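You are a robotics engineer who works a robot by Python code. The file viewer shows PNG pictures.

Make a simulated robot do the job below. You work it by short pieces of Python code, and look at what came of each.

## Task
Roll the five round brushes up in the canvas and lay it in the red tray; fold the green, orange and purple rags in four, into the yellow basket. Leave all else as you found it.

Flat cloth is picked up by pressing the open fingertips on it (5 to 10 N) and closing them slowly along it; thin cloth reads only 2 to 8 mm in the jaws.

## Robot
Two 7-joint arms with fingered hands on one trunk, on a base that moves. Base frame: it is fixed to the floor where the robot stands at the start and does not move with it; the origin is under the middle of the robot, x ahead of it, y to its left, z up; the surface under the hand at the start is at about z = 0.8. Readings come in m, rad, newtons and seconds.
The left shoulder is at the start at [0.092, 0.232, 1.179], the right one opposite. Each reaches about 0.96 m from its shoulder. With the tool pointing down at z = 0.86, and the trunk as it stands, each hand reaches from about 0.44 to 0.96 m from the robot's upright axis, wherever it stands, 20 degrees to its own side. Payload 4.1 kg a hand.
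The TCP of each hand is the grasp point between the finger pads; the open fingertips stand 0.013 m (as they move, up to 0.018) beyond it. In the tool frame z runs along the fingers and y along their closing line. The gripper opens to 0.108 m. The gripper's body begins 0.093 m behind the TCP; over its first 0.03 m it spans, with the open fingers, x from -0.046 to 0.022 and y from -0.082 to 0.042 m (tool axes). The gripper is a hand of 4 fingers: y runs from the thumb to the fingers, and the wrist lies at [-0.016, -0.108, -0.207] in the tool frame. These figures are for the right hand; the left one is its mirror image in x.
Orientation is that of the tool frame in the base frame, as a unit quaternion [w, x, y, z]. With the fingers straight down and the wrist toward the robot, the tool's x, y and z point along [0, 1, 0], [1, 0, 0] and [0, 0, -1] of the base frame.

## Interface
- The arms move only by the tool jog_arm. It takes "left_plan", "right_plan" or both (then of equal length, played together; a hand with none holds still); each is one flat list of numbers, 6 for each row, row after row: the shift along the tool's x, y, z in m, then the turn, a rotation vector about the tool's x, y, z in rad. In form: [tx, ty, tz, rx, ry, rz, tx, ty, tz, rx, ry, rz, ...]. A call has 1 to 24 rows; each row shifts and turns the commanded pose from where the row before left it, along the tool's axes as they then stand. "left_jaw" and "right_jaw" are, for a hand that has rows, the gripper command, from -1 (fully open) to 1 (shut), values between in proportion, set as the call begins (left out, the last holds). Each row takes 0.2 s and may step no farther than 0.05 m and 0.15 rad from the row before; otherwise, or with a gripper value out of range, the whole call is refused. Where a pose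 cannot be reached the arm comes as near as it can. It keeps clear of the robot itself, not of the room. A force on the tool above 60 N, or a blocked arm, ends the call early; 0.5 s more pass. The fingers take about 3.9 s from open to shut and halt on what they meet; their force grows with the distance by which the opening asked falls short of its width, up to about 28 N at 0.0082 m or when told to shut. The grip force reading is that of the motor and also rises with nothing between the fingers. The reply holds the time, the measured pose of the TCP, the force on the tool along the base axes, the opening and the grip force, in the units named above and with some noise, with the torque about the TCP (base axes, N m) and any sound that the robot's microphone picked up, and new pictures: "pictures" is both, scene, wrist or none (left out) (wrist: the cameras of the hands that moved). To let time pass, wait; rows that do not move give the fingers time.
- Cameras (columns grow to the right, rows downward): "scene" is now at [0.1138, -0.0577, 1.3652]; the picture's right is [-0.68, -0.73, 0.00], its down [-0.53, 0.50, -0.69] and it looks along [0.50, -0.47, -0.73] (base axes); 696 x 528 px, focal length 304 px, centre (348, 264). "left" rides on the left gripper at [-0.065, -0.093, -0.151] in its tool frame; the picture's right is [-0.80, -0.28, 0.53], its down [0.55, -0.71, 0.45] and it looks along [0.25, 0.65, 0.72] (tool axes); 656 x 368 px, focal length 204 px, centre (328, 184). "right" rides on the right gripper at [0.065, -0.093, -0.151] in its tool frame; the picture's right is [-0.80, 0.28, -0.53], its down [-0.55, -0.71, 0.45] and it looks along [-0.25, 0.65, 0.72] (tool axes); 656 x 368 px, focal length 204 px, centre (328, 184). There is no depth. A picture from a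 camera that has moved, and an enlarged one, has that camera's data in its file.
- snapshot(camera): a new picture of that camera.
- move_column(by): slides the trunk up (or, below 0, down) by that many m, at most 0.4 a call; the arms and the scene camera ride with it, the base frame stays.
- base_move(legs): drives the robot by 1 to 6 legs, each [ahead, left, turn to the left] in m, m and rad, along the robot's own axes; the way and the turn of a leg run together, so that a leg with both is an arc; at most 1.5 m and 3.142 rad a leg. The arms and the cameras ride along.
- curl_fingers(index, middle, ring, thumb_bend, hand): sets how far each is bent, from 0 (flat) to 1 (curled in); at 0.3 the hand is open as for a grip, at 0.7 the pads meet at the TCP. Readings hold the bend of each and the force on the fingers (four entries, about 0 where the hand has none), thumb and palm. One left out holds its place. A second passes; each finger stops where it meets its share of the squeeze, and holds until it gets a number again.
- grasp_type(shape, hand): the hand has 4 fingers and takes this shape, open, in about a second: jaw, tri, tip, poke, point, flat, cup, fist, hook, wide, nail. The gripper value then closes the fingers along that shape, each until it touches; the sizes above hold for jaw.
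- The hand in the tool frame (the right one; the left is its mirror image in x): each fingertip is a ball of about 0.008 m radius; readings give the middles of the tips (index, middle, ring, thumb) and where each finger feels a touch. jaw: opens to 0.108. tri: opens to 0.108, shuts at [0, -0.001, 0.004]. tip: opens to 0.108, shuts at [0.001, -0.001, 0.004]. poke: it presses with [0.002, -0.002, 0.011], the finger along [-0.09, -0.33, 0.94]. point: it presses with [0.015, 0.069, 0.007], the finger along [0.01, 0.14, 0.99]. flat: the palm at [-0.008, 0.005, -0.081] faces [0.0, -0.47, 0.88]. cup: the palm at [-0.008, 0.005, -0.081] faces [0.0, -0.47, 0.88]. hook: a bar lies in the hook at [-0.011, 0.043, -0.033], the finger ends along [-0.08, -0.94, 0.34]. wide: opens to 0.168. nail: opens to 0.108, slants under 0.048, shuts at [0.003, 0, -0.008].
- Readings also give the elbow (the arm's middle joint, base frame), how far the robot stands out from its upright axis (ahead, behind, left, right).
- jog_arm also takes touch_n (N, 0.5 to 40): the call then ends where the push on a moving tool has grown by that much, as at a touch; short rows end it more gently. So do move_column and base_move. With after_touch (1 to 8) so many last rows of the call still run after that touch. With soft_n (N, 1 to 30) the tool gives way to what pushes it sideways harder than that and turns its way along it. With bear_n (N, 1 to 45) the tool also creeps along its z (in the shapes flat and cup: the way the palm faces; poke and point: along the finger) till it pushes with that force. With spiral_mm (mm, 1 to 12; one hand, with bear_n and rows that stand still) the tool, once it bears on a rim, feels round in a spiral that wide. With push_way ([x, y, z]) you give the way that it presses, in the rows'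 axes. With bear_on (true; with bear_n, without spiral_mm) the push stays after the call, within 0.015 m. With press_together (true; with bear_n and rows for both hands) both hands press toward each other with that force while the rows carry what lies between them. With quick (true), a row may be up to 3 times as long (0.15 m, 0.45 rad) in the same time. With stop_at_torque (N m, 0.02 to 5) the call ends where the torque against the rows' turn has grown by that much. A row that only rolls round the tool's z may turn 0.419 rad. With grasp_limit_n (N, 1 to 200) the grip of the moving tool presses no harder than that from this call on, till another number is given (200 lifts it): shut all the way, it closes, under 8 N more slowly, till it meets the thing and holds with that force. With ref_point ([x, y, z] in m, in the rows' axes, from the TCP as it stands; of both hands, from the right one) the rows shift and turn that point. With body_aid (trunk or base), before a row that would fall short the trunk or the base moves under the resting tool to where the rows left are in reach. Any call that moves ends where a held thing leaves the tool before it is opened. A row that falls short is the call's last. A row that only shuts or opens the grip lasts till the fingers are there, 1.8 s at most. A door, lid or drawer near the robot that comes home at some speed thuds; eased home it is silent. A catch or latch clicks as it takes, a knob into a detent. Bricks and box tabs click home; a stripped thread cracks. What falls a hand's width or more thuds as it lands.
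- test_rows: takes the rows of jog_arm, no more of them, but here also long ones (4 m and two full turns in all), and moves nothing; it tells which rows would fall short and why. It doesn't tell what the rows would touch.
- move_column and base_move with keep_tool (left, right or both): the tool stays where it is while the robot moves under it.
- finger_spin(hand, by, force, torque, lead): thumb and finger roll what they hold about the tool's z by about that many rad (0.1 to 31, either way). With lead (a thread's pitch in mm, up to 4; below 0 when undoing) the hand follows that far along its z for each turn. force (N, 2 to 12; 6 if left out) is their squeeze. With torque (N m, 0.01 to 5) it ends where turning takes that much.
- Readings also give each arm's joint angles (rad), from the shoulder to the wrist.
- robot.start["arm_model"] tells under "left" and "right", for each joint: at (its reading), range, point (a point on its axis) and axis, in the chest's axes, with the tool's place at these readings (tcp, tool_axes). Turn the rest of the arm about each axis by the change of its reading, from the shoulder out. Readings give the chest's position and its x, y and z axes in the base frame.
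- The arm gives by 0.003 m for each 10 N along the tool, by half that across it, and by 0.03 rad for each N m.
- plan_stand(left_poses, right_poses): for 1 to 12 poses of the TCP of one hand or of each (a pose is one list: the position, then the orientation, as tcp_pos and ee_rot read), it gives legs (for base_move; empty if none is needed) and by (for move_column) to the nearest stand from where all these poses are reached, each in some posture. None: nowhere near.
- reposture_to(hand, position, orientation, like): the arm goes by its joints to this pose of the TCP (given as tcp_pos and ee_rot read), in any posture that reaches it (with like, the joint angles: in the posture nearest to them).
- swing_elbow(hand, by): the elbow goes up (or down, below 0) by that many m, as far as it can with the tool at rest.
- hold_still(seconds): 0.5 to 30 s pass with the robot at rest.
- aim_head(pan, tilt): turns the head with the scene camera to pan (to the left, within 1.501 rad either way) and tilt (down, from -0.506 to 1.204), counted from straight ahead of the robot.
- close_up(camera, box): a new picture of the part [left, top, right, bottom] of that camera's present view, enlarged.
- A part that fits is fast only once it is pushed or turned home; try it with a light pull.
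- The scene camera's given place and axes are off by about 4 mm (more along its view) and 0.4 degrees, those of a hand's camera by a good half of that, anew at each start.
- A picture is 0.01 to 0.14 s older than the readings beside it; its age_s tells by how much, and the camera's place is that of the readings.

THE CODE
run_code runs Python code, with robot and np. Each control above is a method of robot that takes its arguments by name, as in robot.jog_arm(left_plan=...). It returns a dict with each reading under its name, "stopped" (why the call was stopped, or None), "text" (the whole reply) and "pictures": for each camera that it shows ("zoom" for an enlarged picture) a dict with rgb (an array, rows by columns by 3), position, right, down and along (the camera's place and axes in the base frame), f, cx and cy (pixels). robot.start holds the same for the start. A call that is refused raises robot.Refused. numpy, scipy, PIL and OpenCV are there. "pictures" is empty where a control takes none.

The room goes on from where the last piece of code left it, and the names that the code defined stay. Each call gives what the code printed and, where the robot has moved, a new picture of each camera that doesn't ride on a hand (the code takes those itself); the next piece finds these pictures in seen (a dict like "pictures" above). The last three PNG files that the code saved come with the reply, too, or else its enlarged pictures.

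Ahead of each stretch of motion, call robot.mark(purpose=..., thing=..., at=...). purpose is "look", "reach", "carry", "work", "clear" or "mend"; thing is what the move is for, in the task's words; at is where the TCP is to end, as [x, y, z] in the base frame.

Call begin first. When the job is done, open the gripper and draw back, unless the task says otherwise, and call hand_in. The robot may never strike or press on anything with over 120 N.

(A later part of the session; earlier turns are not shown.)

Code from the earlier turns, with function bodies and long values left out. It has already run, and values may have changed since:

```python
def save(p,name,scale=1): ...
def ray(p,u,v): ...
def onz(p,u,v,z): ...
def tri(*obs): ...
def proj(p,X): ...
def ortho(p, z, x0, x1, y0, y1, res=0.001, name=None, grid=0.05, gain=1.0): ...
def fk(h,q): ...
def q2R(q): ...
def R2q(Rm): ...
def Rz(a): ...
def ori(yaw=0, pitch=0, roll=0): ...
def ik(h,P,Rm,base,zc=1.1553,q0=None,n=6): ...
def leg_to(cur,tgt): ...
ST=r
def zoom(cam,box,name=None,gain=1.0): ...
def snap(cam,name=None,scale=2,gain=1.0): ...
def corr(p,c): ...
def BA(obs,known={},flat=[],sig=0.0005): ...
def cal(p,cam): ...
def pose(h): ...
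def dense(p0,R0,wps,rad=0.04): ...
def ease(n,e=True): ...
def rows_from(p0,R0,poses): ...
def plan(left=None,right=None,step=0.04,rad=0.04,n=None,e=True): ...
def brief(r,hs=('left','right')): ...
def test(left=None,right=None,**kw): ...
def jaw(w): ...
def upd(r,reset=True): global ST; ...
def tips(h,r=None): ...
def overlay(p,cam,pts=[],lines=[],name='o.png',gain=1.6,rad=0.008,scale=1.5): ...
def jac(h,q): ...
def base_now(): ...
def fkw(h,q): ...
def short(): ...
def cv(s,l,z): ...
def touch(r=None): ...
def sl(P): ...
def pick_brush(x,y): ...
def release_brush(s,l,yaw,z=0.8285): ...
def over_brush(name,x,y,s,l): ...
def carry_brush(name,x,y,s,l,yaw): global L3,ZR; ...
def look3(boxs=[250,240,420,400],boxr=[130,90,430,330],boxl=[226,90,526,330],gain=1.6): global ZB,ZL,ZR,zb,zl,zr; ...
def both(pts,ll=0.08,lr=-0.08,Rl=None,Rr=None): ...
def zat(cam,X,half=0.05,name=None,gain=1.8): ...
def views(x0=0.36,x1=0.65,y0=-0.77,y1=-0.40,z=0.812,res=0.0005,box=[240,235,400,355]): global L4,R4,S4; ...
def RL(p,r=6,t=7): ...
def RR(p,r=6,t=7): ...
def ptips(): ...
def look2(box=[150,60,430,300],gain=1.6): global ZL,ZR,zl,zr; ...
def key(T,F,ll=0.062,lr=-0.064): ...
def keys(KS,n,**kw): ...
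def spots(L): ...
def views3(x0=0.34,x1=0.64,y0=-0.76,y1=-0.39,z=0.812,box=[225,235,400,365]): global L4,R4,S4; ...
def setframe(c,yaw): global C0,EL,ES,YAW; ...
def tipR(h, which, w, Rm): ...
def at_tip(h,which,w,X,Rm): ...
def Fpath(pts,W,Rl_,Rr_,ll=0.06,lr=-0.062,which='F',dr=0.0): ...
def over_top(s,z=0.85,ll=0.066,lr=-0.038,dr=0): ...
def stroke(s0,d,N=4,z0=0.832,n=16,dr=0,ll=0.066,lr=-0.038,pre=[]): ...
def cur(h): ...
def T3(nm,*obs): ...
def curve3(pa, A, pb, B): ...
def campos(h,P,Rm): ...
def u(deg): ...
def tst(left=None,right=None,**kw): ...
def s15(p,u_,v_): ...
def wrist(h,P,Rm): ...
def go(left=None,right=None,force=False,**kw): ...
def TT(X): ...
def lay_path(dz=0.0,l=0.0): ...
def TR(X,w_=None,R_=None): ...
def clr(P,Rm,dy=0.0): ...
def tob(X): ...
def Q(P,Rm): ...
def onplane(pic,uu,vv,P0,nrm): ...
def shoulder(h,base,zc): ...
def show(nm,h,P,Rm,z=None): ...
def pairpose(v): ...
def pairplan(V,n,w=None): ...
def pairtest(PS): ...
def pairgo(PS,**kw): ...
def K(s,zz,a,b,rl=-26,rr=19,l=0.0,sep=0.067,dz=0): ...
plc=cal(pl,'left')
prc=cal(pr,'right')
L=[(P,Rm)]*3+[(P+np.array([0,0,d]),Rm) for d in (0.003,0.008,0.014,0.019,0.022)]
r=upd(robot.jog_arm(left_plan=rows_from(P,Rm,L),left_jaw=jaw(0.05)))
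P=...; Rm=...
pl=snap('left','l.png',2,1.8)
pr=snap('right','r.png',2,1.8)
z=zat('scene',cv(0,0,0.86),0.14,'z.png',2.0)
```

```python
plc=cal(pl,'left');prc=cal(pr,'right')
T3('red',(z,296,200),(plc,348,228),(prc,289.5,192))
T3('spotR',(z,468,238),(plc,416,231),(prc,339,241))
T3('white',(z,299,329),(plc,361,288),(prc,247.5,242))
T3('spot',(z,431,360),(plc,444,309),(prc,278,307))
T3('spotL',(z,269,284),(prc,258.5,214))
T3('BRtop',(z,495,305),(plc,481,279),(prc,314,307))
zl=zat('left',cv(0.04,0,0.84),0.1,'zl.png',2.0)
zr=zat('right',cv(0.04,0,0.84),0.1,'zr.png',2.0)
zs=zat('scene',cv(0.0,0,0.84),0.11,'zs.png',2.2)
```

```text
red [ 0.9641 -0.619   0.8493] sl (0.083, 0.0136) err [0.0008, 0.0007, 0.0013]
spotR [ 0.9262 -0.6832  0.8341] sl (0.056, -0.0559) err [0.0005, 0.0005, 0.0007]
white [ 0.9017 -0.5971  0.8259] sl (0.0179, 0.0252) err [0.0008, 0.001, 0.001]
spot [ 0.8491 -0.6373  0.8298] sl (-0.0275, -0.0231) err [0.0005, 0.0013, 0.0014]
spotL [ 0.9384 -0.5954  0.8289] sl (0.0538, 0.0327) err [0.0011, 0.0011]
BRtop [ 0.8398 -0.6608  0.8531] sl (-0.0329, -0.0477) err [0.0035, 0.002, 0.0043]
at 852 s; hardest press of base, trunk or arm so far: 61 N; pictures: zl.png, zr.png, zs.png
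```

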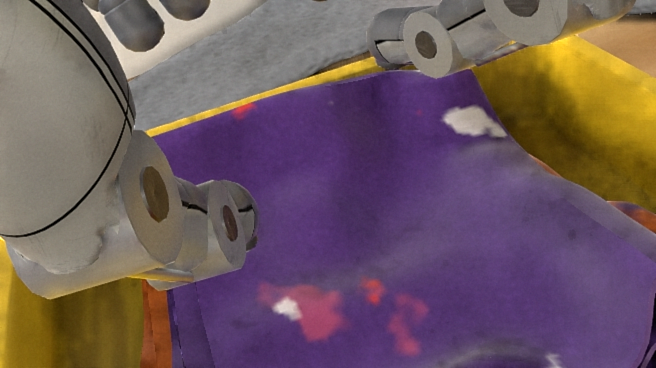

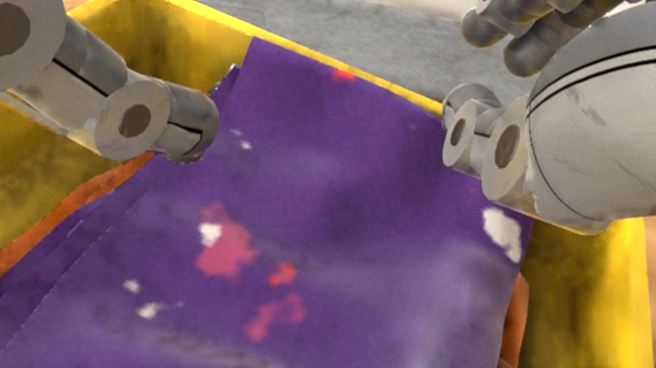

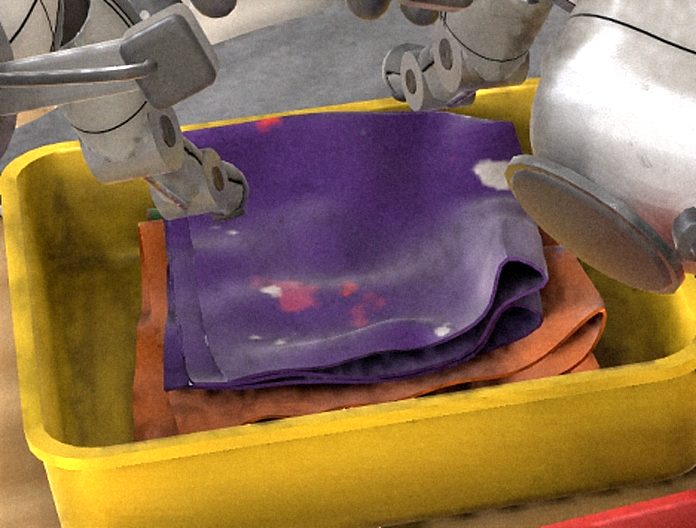

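```python
tips=np.array(ST['right_fingertips'])
Rt=ori(-9.3,13,8)
Pt=cv(0.060,-0.008,0.832)-Rt@tips[1]
print(sl(Pt),Pt)
for t in tips: X=Pt+Rt@t;print(sl(X),round(X[2],4))
for c in ([-0.046,-0.082,-0.093],[0.022,-0.082,-0.093],[-0.051,-0.05,-0.04],[0,-0.05,-0.03]): X=Pt+Rt@np.array(c);print('body',sl(X),round(X[2],4))
PL,RL=pose('left')
LW=[(cv(0.02,0.06,0.94),ori(-9.3,24,-26)),(np.array([0.72,-0.42,1.0]),ori(-9.3,10,-20)),(np.array([0.56,-0.28,1.02]),ori(-9.3,8,-12))]
RW=[(cv(0.02,-0.028,0.872),ori(-9.3,17,14)),(Pt+[0,0,0.034],Rt)]
tst(left=LW,right=RW)
tst(right=RW+[(Pt,Rt)])
```

```text
(0.0032, 0.0016) [ 0.8834 -0.6179  0.8247]
(0.0607, 0.01) 0.834
(0.06, -0.008) 0.832
(0.0607, -0.0259) 0.8344
(0.0176, 0.0068) 0.8343
body (-0.096, -0.0569) 0.8898
body (-0.0981, 0.0104) 0.899
body (-0.0529, -0.0545) 0.8452
body (-0.0522, -0.0026) 0.8424
15 rows: ok
3 rows: ok
at 852 s; hardest press of base, trunk or arm so far: 61 N; pictures: scene
```

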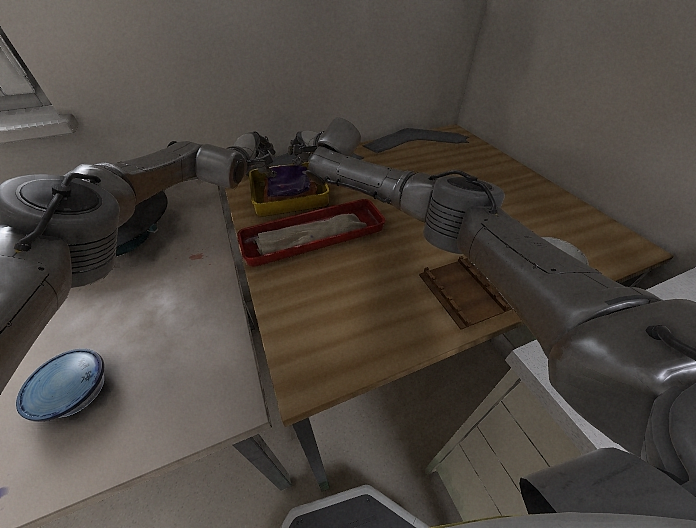

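```python
Rt=ori(-9.3,8,8)
Pt=cv(0.060,-0.008,0.832)-Rt@tips[1]
RW=[(cv(0.02,-0.028,0.872),ori(-9.3,15,14)),(Pt+[0,0,0.034],Rt)]
if tst(left=LW,right=RW) and tst(right=RW+[(Pt,Rt)]):
    robot.mark(purpose='work',thing='purple rag',at=list(Pt))
    go(left=LW,right=RW,lw=0.10,quiet=True)
    go(right=[(Pt,Rt)],n=5,touch_n=6)
    P,Rm=pose('right')
    for t in ST['right_fingertips']: X=P+Rm@np.array(t);print(sl(X),round(X[2],4))
    pr=snap('right','r.png',2,1.8)
    zl=zat('left',cv(0.0,0,0.84),0.15,'zl.png',2.0)
    zs=zat('scene',cv(0.0,0,0.84),0.12,'zs.png',2.2)
```

```text
15 rows: ok
5 rows: ok
right p [0.8836, -0.6175, 0.8303] F [1.2, 0.0, 1.3] w 0.0277 g 0.1 ff [0.0, 0.0, 0.0, 0.0, 0.1, 0.1] q [ 1.34  0.32 -1.19  0.75  0.88 -0.79  0.91] el [0.403, -0.713, 1.031]
  > right joints allow a turn about the tool's z of: [0.524, -0.349]
  > hardest press of base, trunk or arm so far: 61 N
  > stops so far: 1
(0.0614, 0.0103) 0.8345
(0.0605, -0.0077) 0.8325
(0.0614, -0.0256) 0.8348
(0.0185, 0.0072) 0.8386
at 858 s; hardest press of base, trunk or arm so far: 61 N; pictures: scene, r.png, zl.png, zs.png
```

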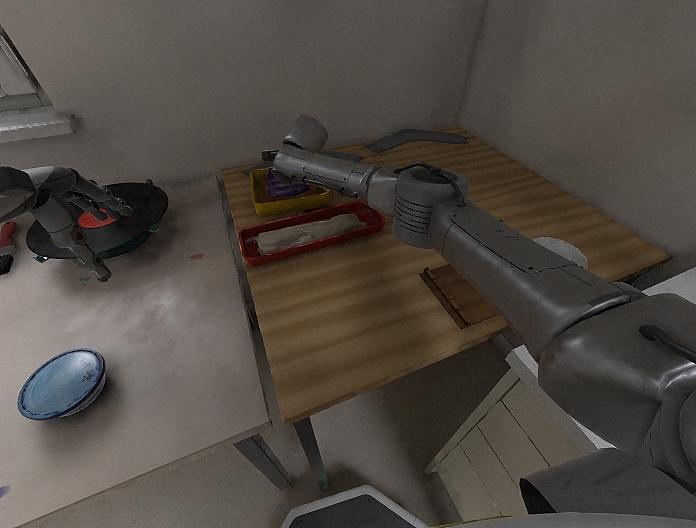

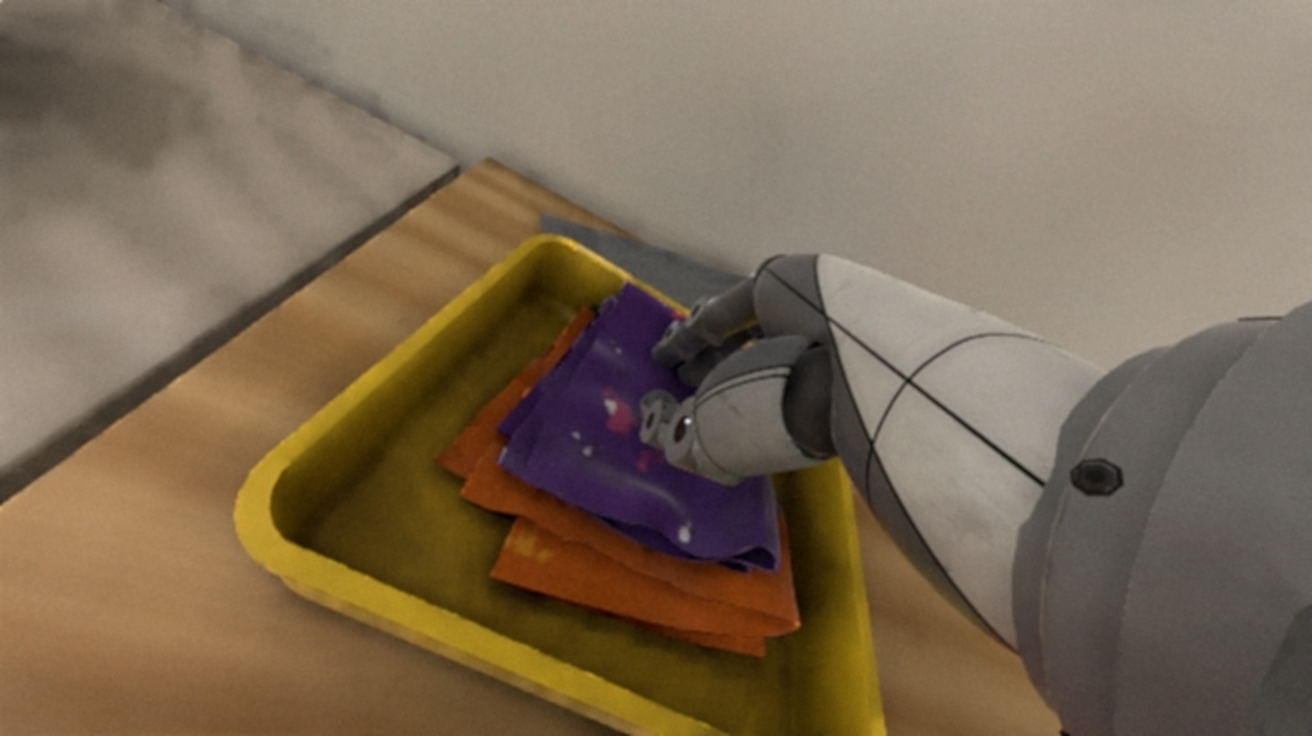

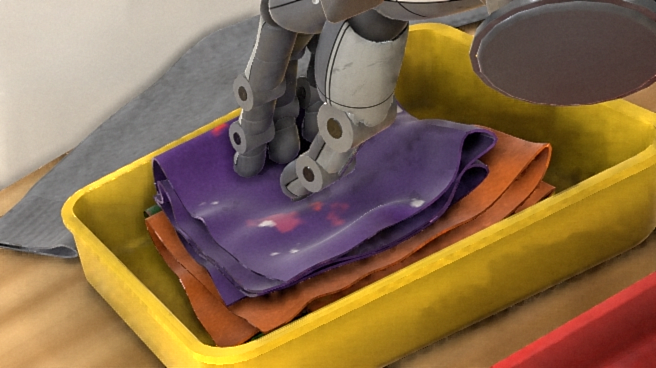

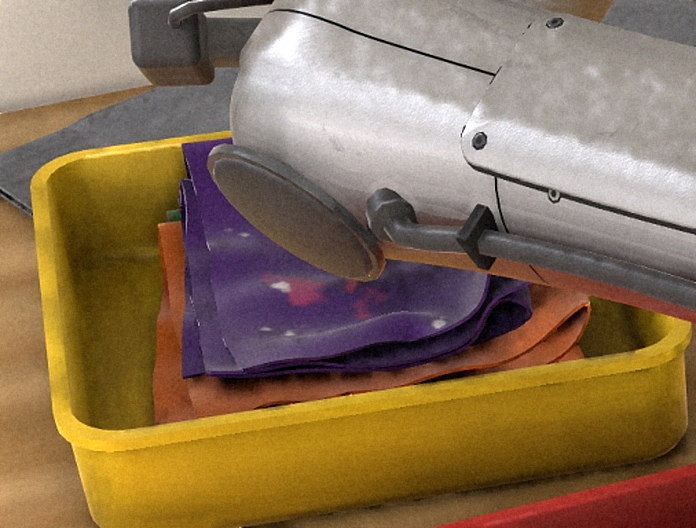

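```python
P,Rm=pose('right')
RW=[(P+np.array([-0.004,0,0.065]),Rm),(cv(-0.07,-0.01,0.97),ori(-9.3,4,10)),(np.array([0.58,-0.66,1.03]),ori(-9.3,4,10))]
if tst(right=RW):
    robot.mark(purpose='clear',thing='purple rag',at=[0.58,-0.66,1.03])
    PS,n=plan(None,RW,0.035)
    PSr=PS['right']
    r=upd(robot.jog_arm(right_plan=rows_from(*cur('right'),PSr[:3])))
    r=upd(robot.jog_arm(right_plan=rows_from(*cur('right'),PSr[3:]),right_jaw=-1));brief(r)
    zr=zat('right',cv(0.0,0,0.83),0.15,'zr.png',2.0)
    zl=zat('left',cv(0.0,0,0.83),0.15,'zl.png',2.0)
    zs=zat('scene',cv(0.0,0,0.83),0.13,'zs.png',2.2)
```

```text
12 rows: ok
left p [0.5546, -0.2817, 1.0186] F [0.5, 0.0, 0.3] w 0.1019 g 0.0 ff [0.0, 0.1, 0.0, 0.1, 0.1, 0.0] q [ 2.33  1.49 -2.15  2.24 -1.89  0.77 -1.68] el [0.309, 0.083, 1.328]
right p [0.5807, -0.6602, 1.0288] F [-0.6, -0.4, -0.1] w 0.104 g 0.0 ff [0.0, 0.0, 0.1, 0.0, 0.0, 0.1] q [ 1.27  1.11 -0.92  2.22  1.06 -1.42  1.4 ] el [0.252, -0.956, 1.123]
  > right joints allow a turn about the tool's z of: [1.745, -4.014]
  > hardest press of base, trunk or arm so far: 61 N
  > stops so far: 1
at 862 s; hardest press of base, trunk or arm so far: 61 N; pictures: scene, zr.png, zl.png, zs.png
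```

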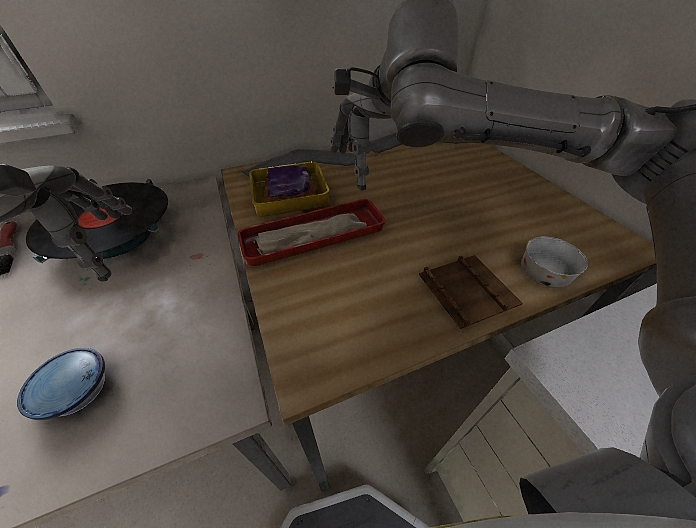

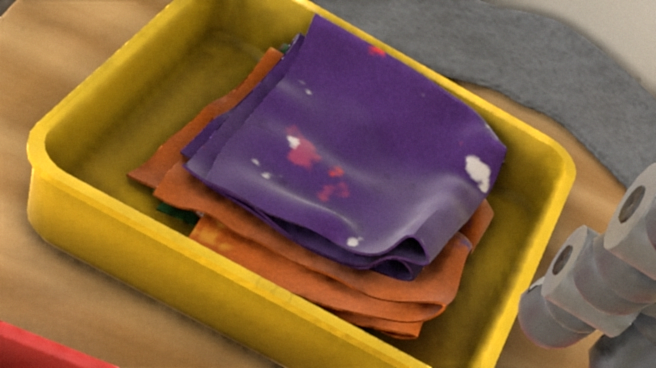

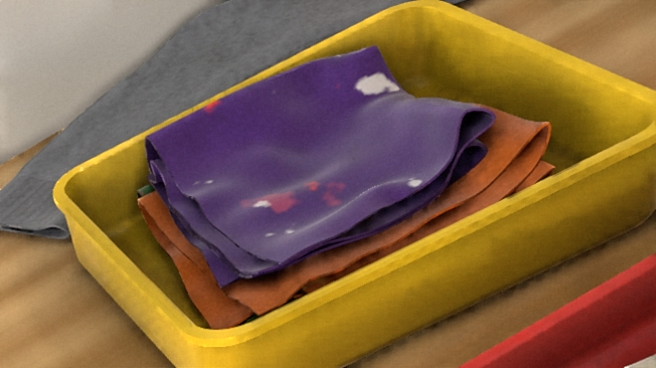

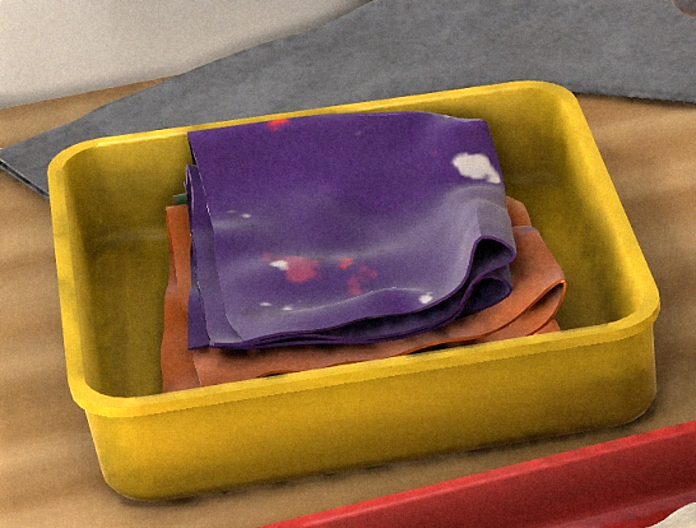

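```python
a=zat('scene',[0.675,-0.616,0.83],0.2,'a.png',2.2)
b=zat('left',[0.675,-0.616,0.83],0.2,'b.png',1.8)
c=snap('scene','c.png',2,1.6)
```

```text
at 862 s; hardest press of base, trunk or arm so far: 61 N; pictures: a.png, b.png, c.png
```

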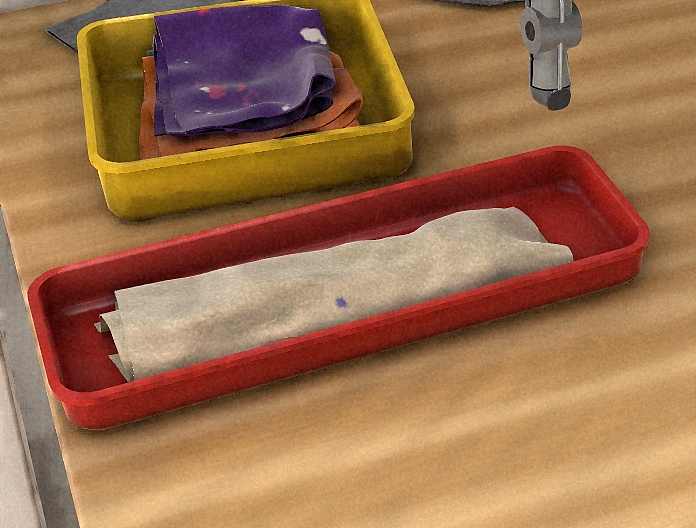

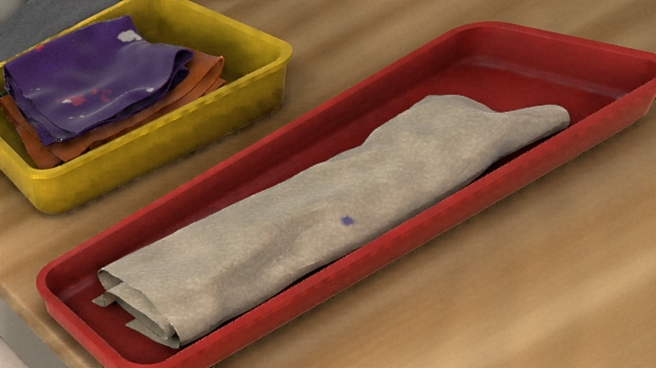

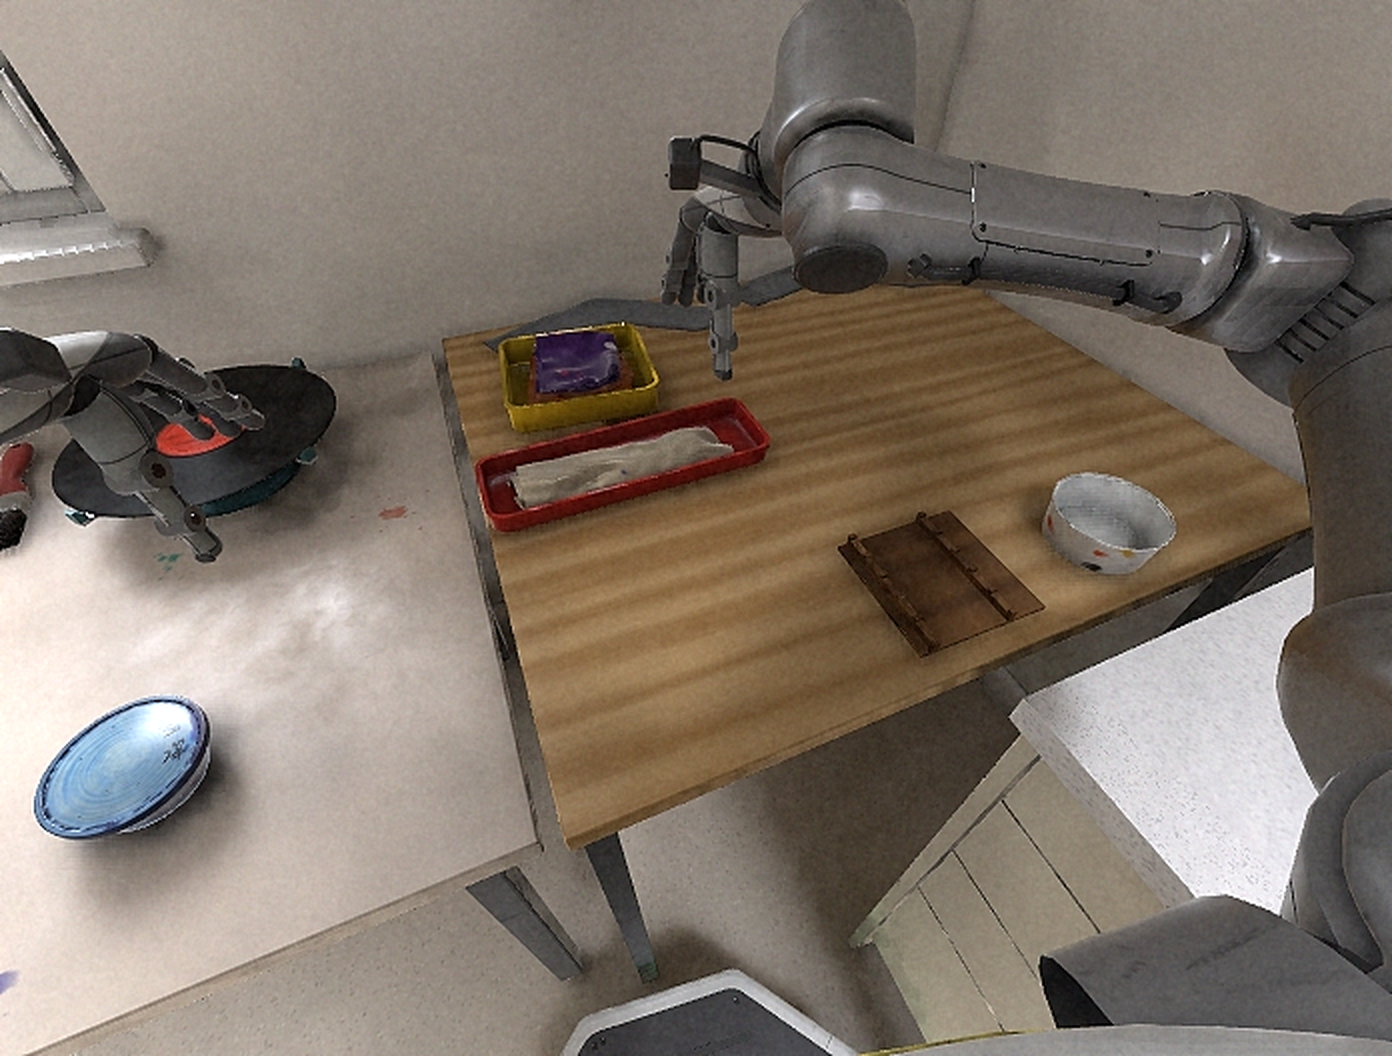

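Request:
hand_in()

```text
Handed in.
```

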